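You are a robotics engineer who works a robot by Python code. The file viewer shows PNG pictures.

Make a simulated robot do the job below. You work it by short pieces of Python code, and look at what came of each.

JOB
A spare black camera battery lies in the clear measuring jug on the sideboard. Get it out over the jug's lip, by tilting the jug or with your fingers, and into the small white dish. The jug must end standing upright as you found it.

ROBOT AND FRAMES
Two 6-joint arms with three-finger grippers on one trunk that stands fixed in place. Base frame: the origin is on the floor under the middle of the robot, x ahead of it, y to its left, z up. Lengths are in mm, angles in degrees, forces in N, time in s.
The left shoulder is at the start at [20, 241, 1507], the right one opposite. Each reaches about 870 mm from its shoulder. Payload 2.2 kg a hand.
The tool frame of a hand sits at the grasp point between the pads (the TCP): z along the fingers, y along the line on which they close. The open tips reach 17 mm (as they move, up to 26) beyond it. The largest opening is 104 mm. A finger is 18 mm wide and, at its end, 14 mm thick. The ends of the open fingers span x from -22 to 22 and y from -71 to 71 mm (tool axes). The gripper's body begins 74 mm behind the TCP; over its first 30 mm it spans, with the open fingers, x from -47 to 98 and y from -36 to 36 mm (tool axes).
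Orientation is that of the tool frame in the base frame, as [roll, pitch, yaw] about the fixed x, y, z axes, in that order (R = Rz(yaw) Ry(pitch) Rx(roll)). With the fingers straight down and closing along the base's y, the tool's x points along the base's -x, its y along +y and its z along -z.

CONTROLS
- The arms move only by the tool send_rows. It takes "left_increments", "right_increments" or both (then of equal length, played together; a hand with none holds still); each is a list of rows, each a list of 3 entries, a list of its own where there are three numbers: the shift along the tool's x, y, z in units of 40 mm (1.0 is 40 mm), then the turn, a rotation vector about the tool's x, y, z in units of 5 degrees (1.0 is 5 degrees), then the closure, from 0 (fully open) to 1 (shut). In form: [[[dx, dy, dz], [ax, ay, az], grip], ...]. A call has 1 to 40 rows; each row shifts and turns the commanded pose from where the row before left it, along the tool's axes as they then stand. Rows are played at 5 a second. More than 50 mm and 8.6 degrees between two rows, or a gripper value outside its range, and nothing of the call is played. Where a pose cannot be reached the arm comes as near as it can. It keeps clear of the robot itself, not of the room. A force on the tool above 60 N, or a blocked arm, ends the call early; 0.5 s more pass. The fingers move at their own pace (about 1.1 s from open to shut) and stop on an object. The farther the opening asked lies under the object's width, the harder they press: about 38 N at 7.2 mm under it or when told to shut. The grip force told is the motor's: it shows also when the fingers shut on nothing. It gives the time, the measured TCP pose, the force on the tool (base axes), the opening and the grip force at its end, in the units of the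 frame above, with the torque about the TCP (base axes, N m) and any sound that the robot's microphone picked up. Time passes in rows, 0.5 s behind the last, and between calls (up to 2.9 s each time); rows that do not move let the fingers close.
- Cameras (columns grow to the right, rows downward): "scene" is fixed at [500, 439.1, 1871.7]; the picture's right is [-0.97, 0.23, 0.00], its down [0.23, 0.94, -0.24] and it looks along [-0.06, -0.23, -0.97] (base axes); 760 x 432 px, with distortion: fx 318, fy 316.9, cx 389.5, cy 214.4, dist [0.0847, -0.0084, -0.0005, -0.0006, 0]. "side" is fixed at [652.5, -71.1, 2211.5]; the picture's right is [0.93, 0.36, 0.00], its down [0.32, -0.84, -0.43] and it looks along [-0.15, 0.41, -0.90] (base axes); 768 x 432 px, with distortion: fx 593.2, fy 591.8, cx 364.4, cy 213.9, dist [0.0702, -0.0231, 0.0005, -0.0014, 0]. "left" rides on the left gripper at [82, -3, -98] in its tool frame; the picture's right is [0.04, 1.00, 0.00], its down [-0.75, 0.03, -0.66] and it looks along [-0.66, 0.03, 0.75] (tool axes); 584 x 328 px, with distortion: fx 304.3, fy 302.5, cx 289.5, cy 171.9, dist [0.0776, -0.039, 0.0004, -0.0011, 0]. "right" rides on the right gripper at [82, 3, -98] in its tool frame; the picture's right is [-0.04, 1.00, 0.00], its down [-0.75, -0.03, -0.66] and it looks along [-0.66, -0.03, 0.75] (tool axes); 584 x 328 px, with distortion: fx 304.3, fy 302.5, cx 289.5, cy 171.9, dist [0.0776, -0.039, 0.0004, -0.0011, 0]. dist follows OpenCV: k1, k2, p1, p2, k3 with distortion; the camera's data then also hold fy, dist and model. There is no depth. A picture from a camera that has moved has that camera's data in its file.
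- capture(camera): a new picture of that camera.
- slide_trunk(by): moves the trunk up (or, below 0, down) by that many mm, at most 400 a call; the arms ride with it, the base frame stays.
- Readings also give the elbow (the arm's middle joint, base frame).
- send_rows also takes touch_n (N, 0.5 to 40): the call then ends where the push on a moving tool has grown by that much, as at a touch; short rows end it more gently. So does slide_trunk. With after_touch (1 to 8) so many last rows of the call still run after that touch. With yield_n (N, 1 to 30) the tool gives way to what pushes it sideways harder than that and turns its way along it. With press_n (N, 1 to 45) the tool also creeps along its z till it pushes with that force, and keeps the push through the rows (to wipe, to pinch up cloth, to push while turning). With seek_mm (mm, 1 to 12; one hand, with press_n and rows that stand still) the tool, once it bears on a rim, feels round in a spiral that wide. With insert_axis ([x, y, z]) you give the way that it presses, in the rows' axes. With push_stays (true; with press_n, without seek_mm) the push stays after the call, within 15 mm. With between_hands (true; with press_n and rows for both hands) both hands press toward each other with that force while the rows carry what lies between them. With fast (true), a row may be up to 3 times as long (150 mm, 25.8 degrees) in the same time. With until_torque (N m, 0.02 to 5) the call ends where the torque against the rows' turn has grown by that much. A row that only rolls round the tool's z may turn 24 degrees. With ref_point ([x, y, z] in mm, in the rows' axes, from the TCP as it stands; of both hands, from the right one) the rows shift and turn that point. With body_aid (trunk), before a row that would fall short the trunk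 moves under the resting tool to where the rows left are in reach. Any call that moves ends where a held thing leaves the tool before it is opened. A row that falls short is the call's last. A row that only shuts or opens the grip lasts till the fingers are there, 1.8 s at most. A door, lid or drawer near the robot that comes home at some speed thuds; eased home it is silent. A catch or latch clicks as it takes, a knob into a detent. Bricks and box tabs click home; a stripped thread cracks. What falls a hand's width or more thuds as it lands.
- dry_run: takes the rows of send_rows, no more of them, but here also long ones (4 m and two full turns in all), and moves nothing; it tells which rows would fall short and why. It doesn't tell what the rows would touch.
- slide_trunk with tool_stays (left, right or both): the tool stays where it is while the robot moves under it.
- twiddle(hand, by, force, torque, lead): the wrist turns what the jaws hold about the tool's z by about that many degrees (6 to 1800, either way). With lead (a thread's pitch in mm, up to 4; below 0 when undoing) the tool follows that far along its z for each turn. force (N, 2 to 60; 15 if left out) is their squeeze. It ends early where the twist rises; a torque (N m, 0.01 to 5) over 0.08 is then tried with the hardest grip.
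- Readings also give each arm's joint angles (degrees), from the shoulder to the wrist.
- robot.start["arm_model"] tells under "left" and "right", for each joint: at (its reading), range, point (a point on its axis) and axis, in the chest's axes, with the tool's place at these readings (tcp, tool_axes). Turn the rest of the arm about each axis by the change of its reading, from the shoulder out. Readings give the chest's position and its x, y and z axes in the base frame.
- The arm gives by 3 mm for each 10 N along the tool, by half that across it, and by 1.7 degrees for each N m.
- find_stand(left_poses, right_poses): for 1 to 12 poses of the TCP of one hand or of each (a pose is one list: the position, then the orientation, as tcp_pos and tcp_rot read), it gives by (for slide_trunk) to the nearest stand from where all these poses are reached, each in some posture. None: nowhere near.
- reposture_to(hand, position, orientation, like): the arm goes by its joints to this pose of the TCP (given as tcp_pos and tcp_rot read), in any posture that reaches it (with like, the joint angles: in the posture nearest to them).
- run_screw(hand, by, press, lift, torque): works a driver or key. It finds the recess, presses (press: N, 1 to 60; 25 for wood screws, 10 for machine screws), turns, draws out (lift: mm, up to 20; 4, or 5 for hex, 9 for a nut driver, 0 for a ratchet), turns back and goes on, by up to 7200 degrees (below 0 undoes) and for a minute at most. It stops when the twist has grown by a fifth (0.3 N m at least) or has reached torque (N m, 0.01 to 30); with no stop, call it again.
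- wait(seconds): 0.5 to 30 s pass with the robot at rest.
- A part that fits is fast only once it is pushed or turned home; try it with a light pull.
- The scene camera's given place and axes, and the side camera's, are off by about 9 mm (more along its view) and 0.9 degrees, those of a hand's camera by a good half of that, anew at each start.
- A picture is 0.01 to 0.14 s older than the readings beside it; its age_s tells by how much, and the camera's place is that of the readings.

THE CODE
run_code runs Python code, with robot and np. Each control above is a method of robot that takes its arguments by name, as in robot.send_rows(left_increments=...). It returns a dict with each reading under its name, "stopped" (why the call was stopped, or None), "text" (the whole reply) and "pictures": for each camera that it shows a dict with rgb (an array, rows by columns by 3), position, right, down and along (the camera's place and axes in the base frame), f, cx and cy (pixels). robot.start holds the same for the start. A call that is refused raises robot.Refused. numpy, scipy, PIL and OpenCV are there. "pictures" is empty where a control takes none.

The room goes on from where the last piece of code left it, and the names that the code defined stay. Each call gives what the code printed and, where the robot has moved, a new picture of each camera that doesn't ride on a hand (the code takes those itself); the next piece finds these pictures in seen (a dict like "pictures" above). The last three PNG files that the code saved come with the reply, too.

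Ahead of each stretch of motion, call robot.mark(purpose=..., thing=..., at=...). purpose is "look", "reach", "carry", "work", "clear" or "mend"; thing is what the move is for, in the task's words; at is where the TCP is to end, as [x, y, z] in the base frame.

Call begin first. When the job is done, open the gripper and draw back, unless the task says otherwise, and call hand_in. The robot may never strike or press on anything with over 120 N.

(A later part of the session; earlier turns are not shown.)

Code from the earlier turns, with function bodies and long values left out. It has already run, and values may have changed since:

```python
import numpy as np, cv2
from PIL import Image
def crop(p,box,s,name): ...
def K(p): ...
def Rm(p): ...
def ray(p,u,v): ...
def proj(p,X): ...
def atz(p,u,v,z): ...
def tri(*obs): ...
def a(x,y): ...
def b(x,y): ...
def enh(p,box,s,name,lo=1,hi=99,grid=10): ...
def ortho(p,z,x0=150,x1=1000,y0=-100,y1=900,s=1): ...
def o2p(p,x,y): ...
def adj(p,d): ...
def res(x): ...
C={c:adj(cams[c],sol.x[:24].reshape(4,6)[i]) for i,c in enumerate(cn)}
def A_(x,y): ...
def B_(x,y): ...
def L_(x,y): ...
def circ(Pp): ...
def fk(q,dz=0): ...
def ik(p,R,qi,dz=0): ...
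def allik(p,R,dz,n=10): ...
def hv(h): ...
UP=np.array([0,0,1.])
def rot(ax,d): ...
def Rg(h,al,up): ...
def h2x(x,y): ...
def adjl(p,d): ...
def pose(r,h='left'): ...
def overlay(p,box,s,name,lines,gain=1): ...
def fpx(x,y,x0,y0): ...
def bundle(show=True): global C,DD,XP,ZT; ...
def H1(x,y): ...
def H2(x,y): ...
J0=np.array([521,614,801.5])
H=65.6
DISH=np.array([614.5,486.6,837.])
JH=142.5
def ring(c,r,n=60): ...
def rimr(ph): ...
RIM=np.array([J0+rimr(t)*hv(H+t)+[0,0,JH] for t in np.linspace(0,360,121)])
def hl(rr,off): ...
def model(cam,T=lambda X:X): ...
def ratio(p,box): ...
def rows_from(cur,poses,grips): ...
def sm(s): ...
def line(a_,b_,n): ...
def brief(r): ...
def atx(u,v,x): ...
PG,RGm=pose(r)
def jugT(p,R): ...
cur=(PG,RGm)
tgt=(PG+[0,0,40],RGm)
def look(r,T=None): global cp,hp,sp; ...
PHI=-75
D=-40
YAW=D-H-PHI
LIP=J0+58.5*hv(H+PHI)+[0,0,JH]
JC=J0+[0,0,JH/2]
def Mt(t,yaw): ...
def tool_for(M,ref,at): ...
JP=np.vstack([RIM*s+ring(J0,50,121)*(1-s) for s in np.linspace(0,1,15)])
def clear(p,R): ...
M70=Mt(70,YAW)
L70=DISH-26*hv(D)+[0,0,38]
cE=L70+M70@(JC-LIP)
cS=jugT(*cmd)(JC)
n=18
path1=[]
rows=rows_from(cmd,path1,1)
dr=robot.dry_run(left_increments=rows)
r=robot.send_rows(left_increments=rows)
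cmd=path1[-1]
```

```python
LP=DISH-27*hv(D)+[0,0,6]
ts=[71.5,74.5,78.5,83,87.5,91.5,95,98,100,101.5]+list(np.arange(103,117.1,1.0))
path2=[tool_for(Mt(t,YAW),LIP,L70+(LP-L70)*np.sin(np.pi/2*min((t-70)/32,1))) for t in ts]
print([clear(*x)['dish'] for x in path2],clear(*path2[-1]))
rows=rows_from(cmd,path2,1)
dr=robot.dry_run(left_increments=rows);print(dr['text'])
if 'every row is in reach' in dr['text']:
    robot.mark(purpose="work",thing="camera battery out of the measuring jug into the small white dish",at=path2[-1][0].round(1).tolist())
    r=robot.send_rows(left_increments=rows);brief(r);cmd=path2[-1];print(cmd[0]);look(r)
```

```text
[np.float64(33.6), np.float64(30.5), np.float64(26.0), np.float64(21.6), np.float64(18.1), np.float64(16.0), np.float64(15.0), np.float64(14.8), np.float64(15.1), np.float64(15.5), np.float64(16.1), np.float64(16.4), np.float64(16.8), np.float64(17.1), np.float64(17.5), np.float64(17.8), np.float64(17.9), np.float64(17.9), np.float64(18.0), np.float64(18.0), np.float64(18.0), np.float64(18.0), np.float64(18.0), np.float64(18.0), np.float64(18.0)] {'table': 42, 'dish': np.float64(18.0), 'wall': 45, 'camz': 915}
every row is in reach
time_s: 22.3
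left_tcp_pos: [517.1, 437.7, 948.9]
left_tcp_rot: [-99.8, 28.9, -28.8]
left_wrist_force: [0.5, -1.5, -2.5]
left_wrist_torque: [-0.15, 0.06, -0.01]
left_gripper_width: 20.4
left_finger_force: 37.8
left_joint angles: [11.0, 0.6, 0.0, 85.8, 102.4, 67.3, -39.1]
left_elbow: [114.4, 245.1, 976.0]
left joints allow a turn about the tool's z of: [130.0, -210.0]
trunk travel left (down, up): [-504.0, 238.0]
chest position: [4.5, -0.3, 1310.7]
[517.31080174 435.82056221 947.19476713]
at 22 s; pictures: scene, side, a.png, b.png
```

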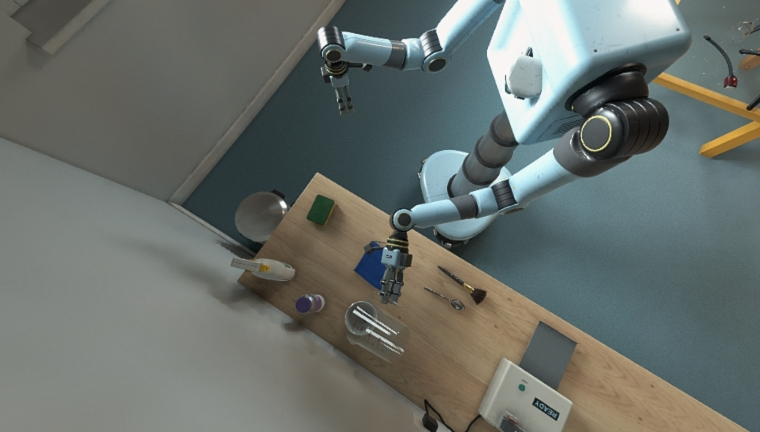

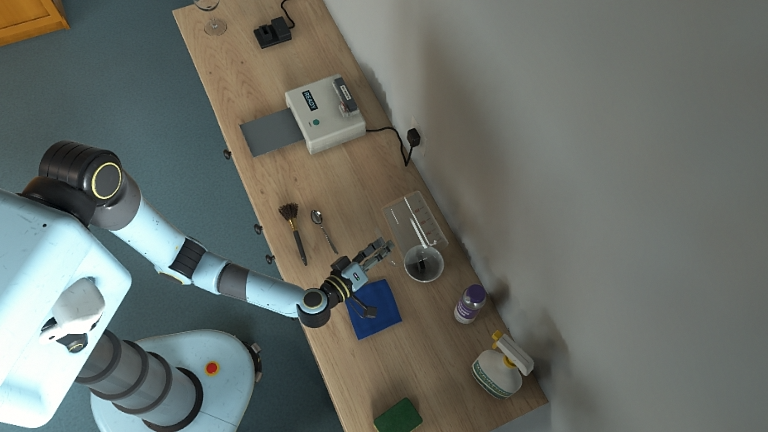

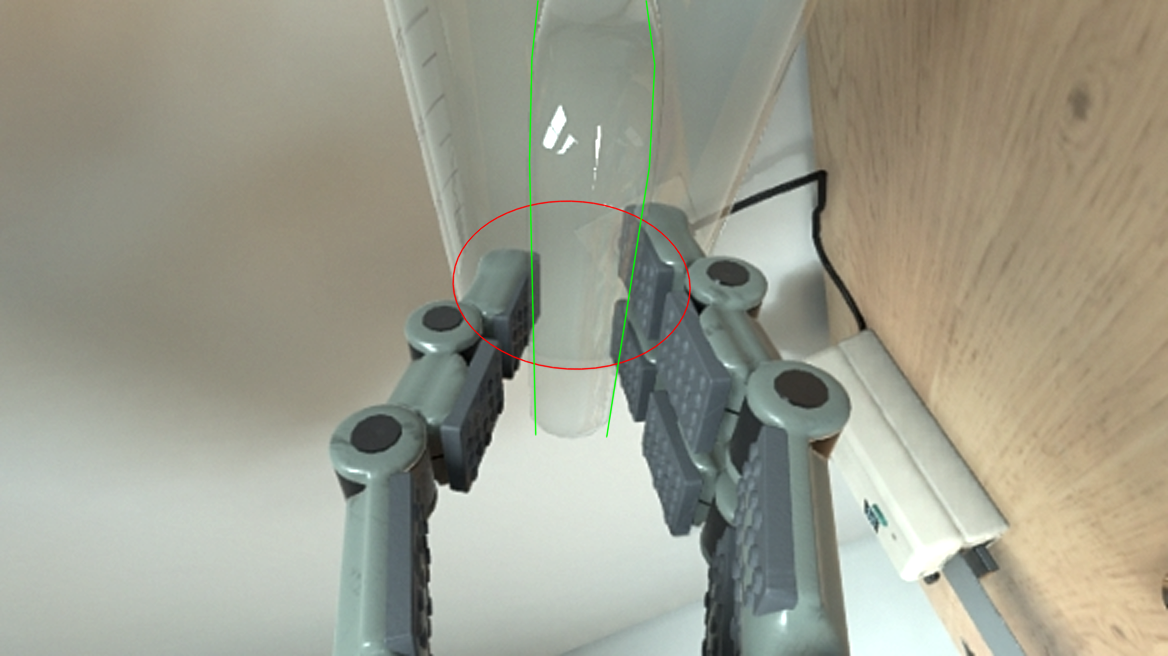

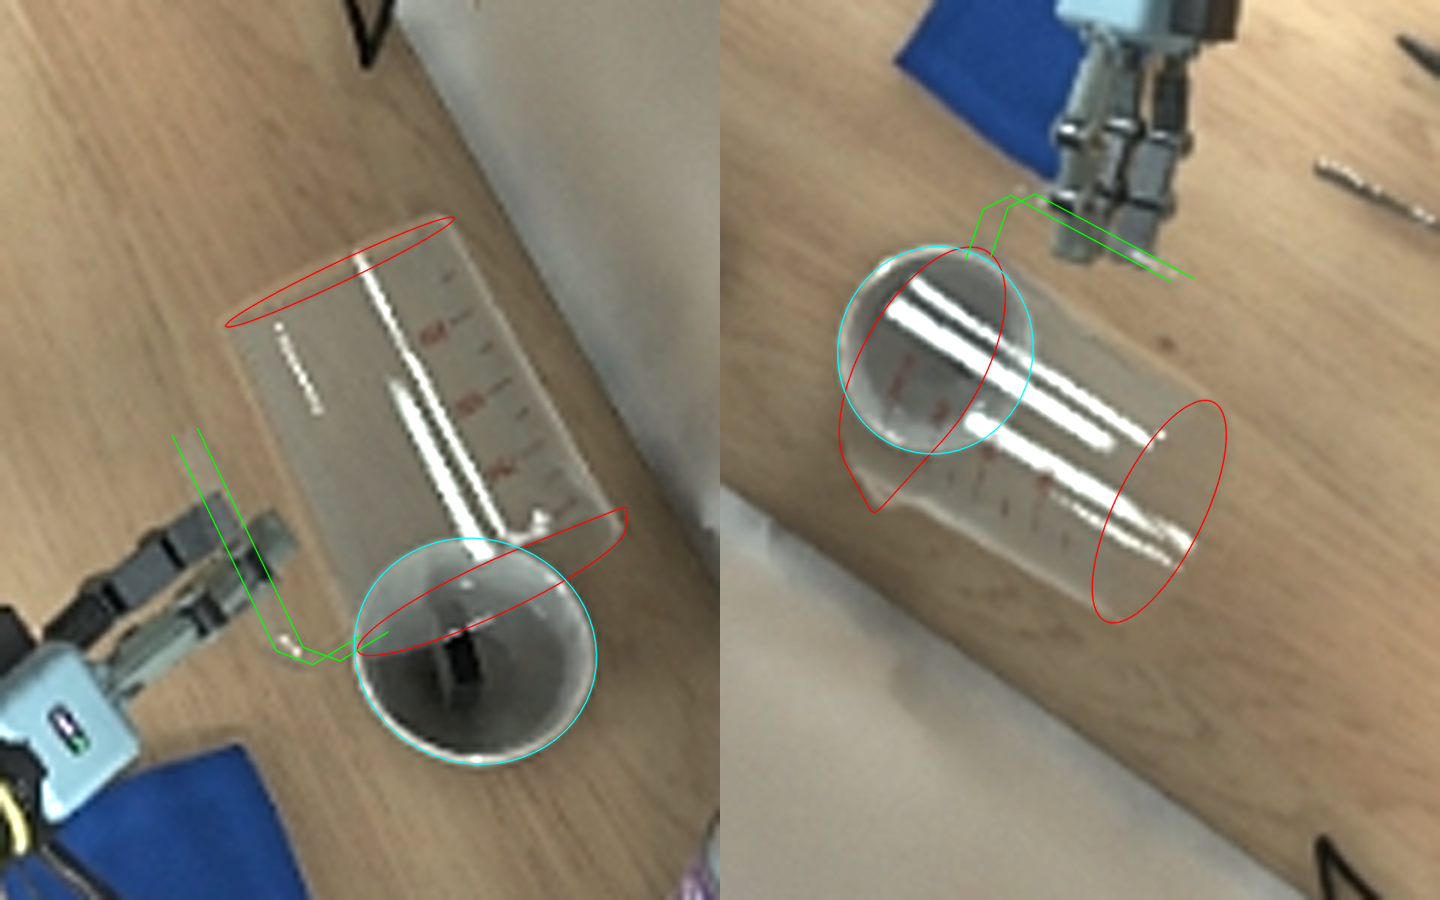

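```python
sp=robot.capture(camera='side')['pictures']['side'];cp=robot.capture(camera='scene')['pictures']['scene']
Image.fromarray(np.hstack([overlay(sp,(398,238,450,290),14,None,[],2),overlay(cp,(335,292,387,344),14,None,[],1.6)])).save('a.png')
print(proj(C['sd'],jugT(*pose(r))(LIP)),proj(C['sd'],DISH-[0,0,31]))
```

```text
[[418.4163656  251.79934558]] [[422.49252235 267.17805549]]
at 22 s; pictures: a.png
```

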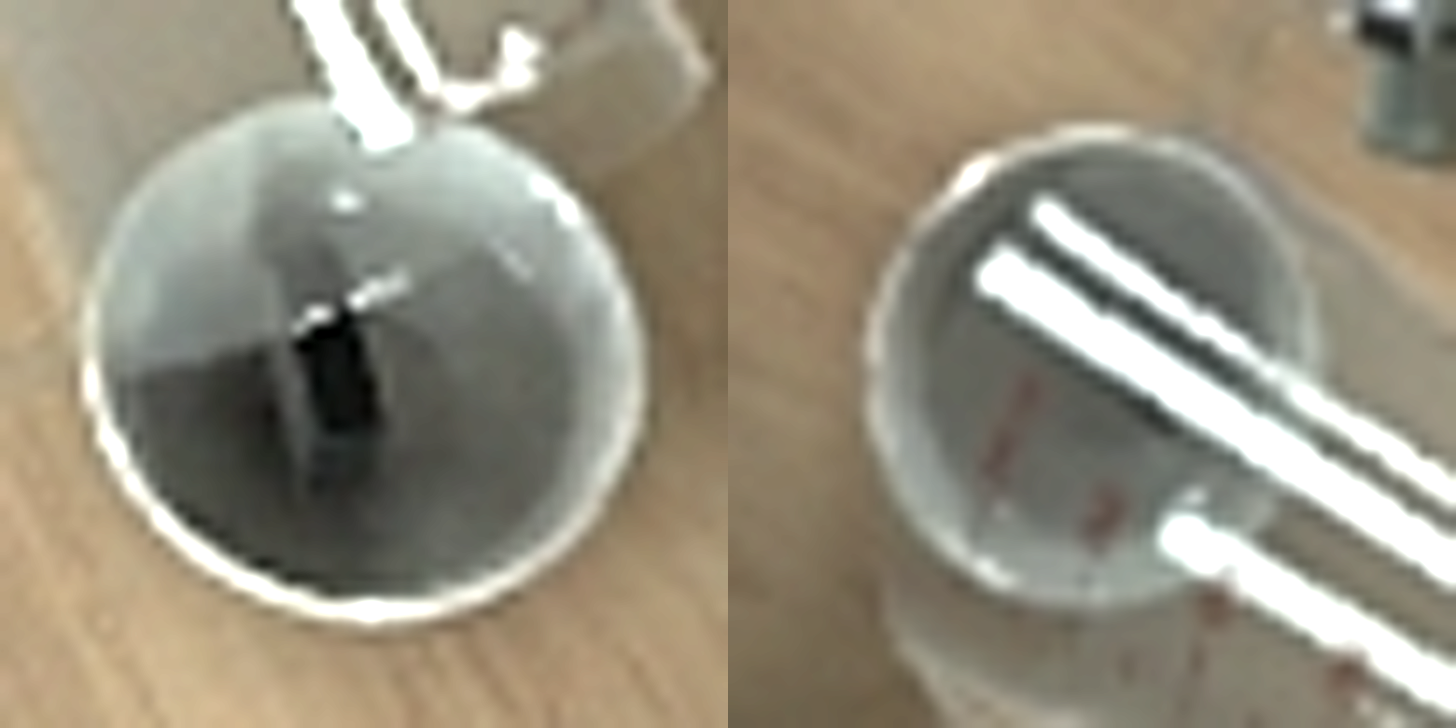

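```python
from scipy.interpolate import PchipInterpolator
def cen(t,L): return L+Mt(t,YAW)@(JC-LIP)
kt=[0,15,40,70,100,117]
kc=[JC+[0,0,20],JC+[-1,-10,40],JC+[0,-28,48],cE+[0,0,3],cen(100,LP-6*hv(D)+[0,0,20]),cen(117,LP)]
fc=PchipInterpolator(kt,np.array(kc));fy=PchipInterpolator([0,40,90,117],[0,YAW*.55,YAW*.97,YAW])
n=26;path3=[]
for k in range(1,n+1):
    t=117*(1-sm(k/n));path3.append(tool_for(Mt(t,float(fy(t))),JC,fc(t)-UP*8*sm((k-n+4)/6)))
path3+= [(PG+[0,0,11],RGm),(PG+[0,0,9],RGm)]
for x in path3[::3]+path3[-1:]: print(x[0].round(),clear(*x))
rows=rows_from(cmd,path3,1)
dr=robot.dry_run(left_increments=rows);print(dr['text'])
if 'every row is in reach' in dr['text'] and min(min(clear(*x).values()) for x in path3)>8:
    robot.mark(purpose="carry",thing="clear measuring jug",at=PG.round(1).tolist())
    r=robot.send_rows(left_increments=rows);brief(r);cmd=path3[-1];print(cmd[0]);look(r)
```

```text
[516. 437. 948.] {'table': 42, 'dish': np.float64(18.4), 'wall': 45, 'camz': 916}
[504. 447. 954.] {'table': 51, 'dish': np.float64(23.3), 'wall': 46, 'camz': 936}
[487. 462. 958.] {'table': 65, 'dish': np.float64(33.8), 'wall': 46, 'camz': 967}
[473. 472. 942.] {'table': 48, 'dish': np.float64(34.2), 'wall': 46, 'camz': 986}
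[466. 486. 942.] {'table': 31, 'dish': np.float64(53.5), 'wall': 37, 'camz': 1019}
[463. 502. 946.] {'table': 32, 'dish': np.float64(75.1), 'wall': 24, 'camz': 1048}
[466. 511. 936.] {'table': 30, 'dish': np.float64(70.7), 'wall': 20, 'camz': 1049}
[472. 516. 919.] {'table': 26, 'dish': np.float64(62.6), 'wall': 21, 'camz': 1034}
[477. 518. 901.] {'table': 16, 'dish': np.float64(60.5), 'wall': 23, 'camz': 1014}
[477. 518. 892.] {'table': 9, 'dish': np.float64(61.4), 'wall': 23, 'camz': 1006}
[477. 518. 892.] {'table': 9, 'dish': np.float64(61.4), 'wall': 23, 'camz': 1006}
every row is in reach
time_s: 28.1
left_tcp_pos: [478.0, 521.0, 894.7]
left_tcp_rot: [179.9, -80.0, 65.6]
left_wrist_force: [0.9, -0.6, -1.5]
left_wrist_torque: [-0.13, 0.08, 0.01]
left_gripper_width: 20.4
left_finger_force: 38.0
left_joint angles: [4.6, 12.5, 0.0, 83.0, 112.0, 63.8, 88.8]
left_elbow: [74.0, 316.6, 979.7]
left joints allow a turn about the tool's z of: [260.0, -80.0]
trunk travel left (down, up): [-504.0, 238.0]
chest position: [4.6, -0.3, 1310.7]
[477.2 518.5 892.5]
at 28 s; pictures: scene, side, a.png, b.png
```

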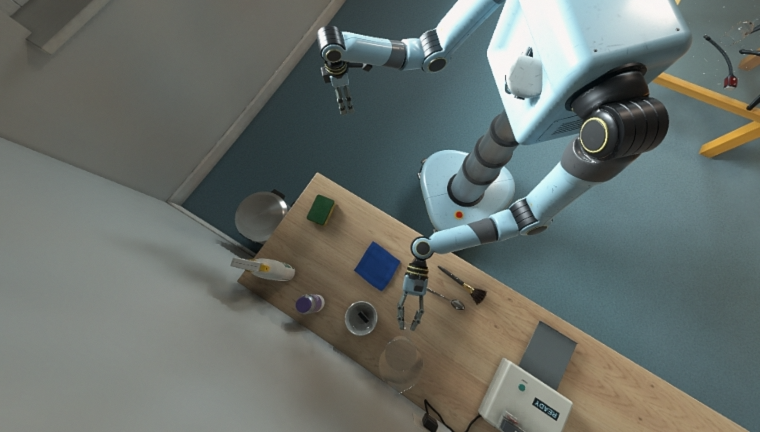

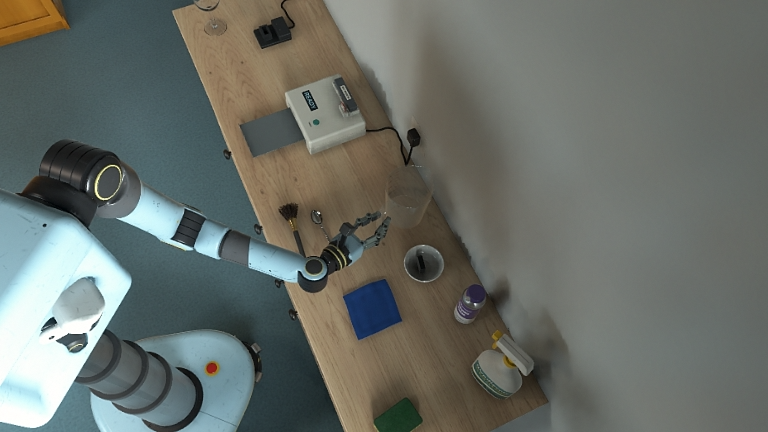

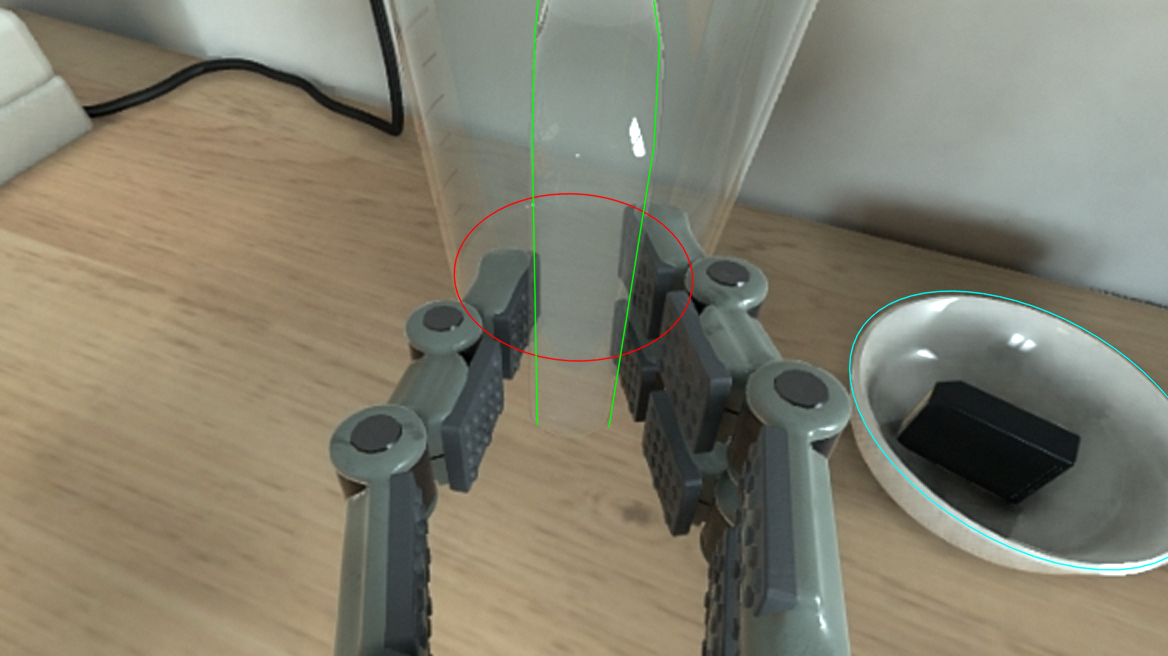

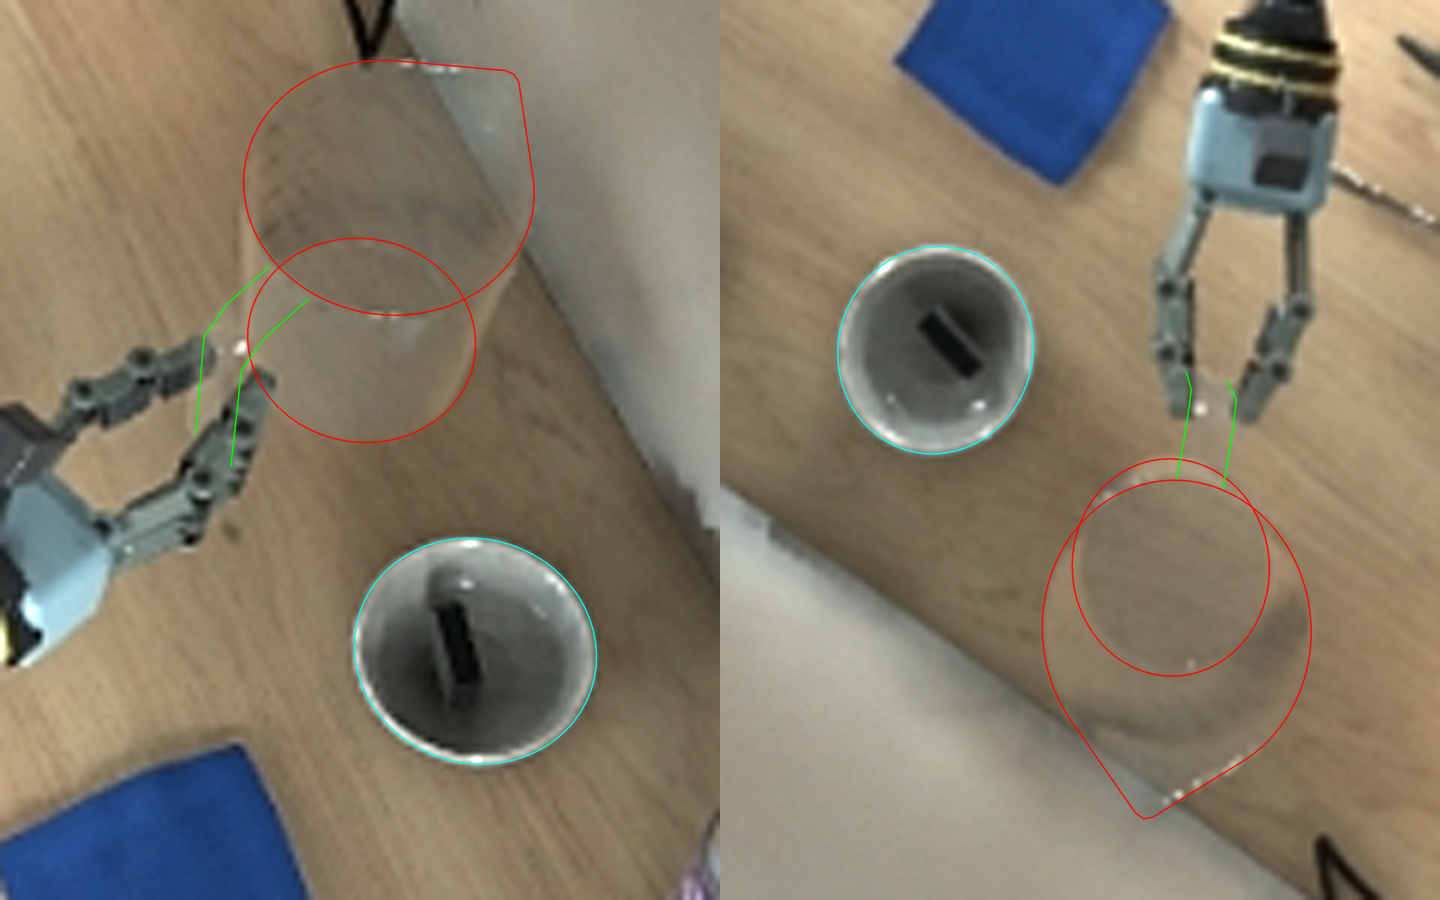

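```python
cur=pose(r)
ps=[(cur[0]+np.array([-.5,-1.5,0])*min(k/3,1)-UP*d,cur[1]) for k,d in enumerate([3,6,8,10,11.5,13,14.5],1)]
robot.mark(purpose="carry",thing="clear measuring jug",at=PG.round(1).tolist())
r=robot.send_rows(left_increments=rows_from(cur,ps,1),touch_n=2);brief(r);print(r['stopped'])
```

```text
time_s: 29.7
left_tcp_pos: [476.8, 517.0, 883.4]
left_tcp_rot: [177.5, -80.5, 68.5]
left_wrist_force: [-0.7, -0.3, -0.9]
left_wrist_torque: [-0.03, 0.0, 0.03]
left_gripper_width: 20.4
left_finger_force: 37.8
left_joint angles: [5.1, 11.6, 0.0, 80.5, 109.7, 63.6, 91.6]
left_elbow: [77.5, 310.1, 978.5]
left joints allow a turn about the tool's z of: [260.0, -80.0]
trunk travel left (down, up): [-504.0, 238.0]
chest position: [4.5, -0.4, 1310.7]
stopped in row 6 (left hand): the force on the tool changed by as much as was asked; the commanded pose now lies on the row's line, as far along as the tool got
stopped in row 6 (left hand): the force on the tool changed by as much as was asked; the commanded pose now lies on the row's line, as far along as the tool got
at 30 s; pictures: scene, side
```

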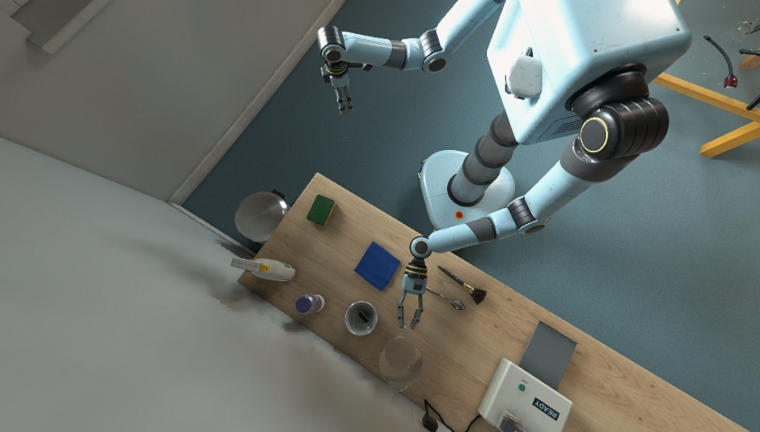

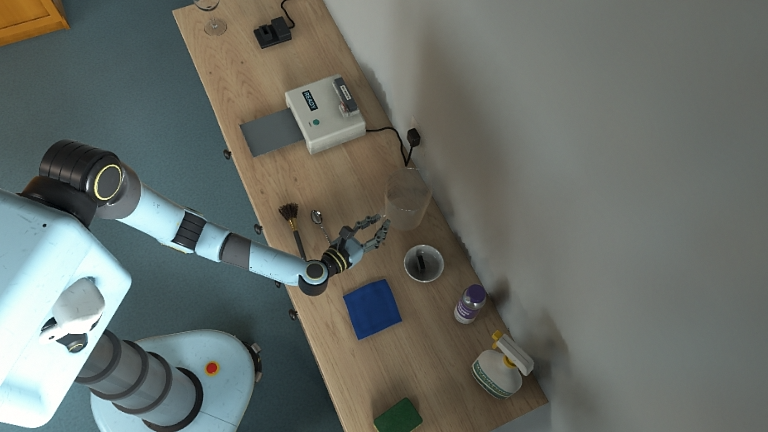

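```python
cur=pose(r);n=9
ps=[cur]+[(cur[0]-100*hv(H)*sm(k/n)+UP*(17*sm(k/n)+60*sm((k-2)/(n-2))),cur[1]) for k in range(1,n+1)]
gs=[.5]+[max(0,.5-.1*k) for k in range(1,n+1)]
robot.mark(purpose="clear",thing="clear measuring jug",at=ps[-1][0].round(1).tolist())
r=robot.send_rows(left_increments=rows_from(cur,ps,gs));brief(r);look(r,lambda X:X)
```

```text
time_s: 32.7
left_tcp_pos: [434.3, 428.1, 962.3]
left_tcp_rot: [178.0, -80.4, 68.0]
left_wrist_force: [0.1, -0.1, 0.1]
left_wrist_torque: [0.0, 0.0, 0.0]
left_gripper_width: 104.1
left_finger_force: 0.1
left_joint angles: [-2.7, -0.8, 0.0, 105.0, 104.4, 68.5, 74.2]
left_elbow: [32.6, 233.9, 964.7]
left joints allow a turn about the tool's z of: [240.0, -90.0]
trunk travel left (down, up): [-504.0, 238.0]
chest position: [4.5, -0.4, 1310.7]
at 33 s; pictures: scene, side, a.png, b.png
```

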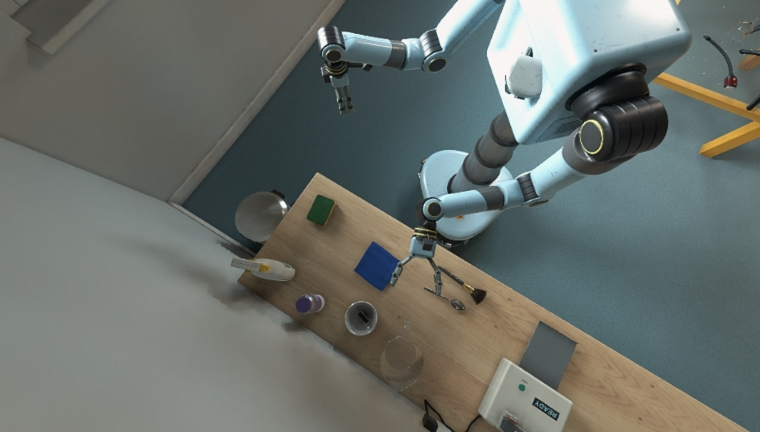

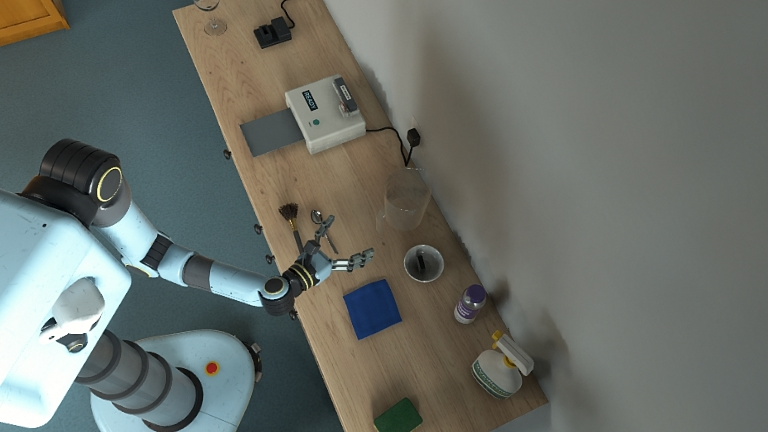

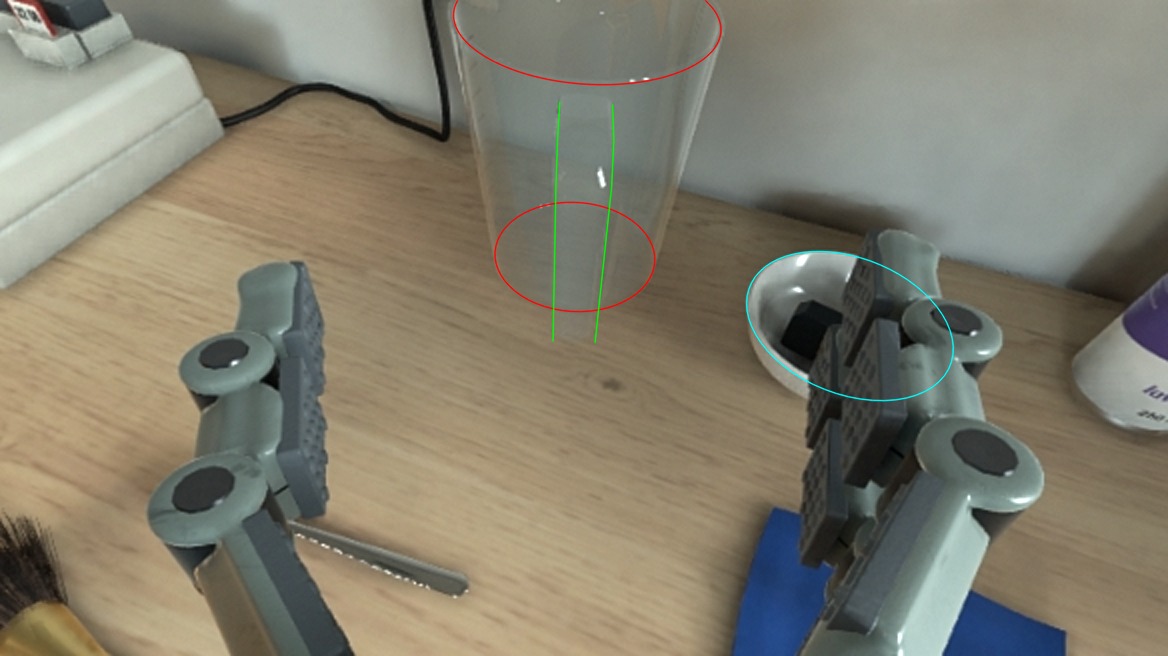

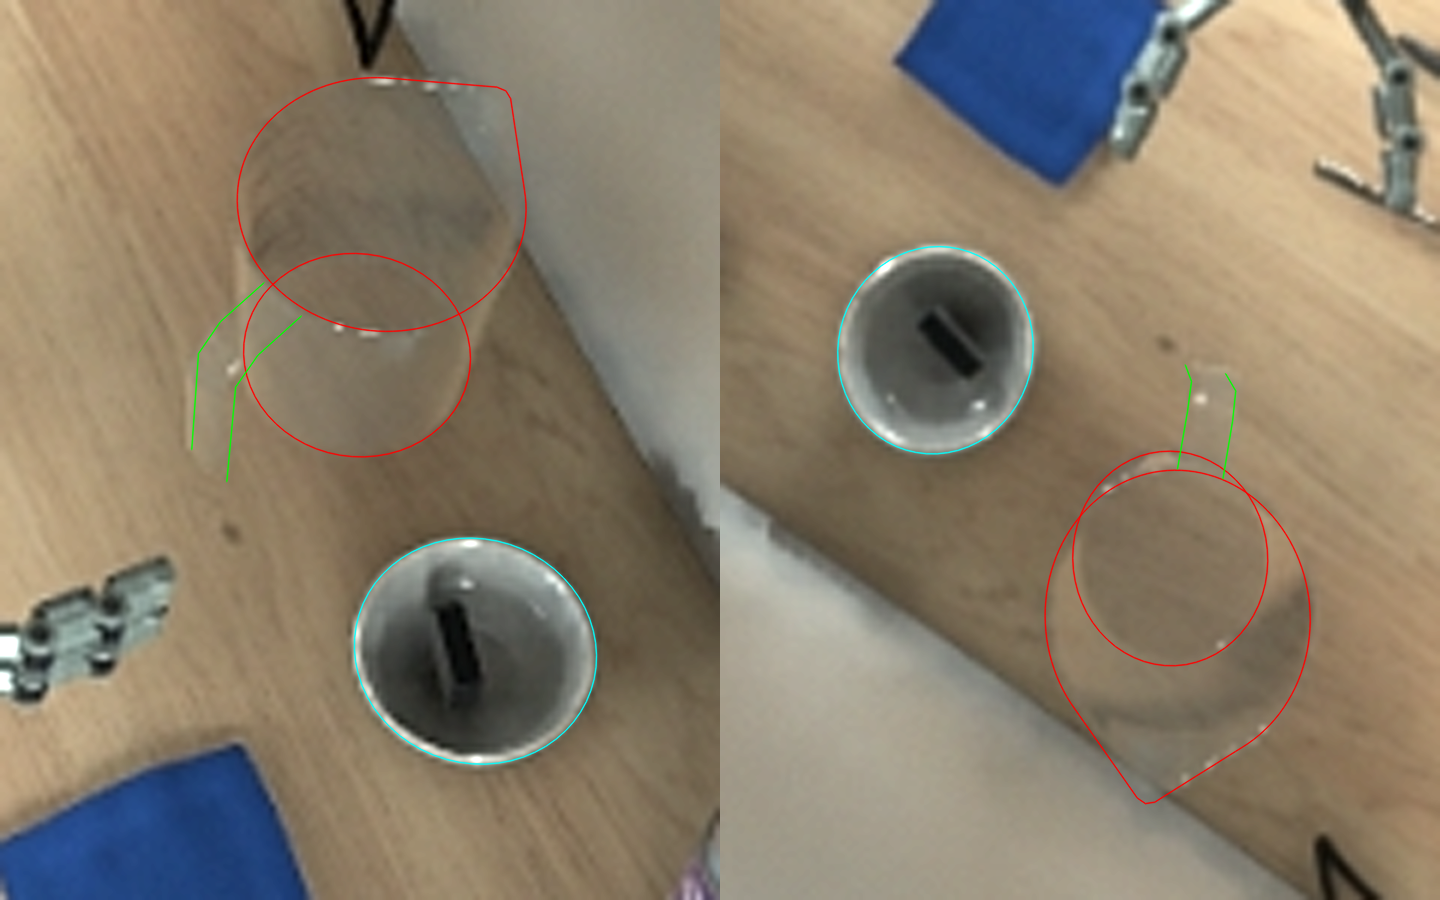

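Request:
hand_in()

```text
Handed in.
```

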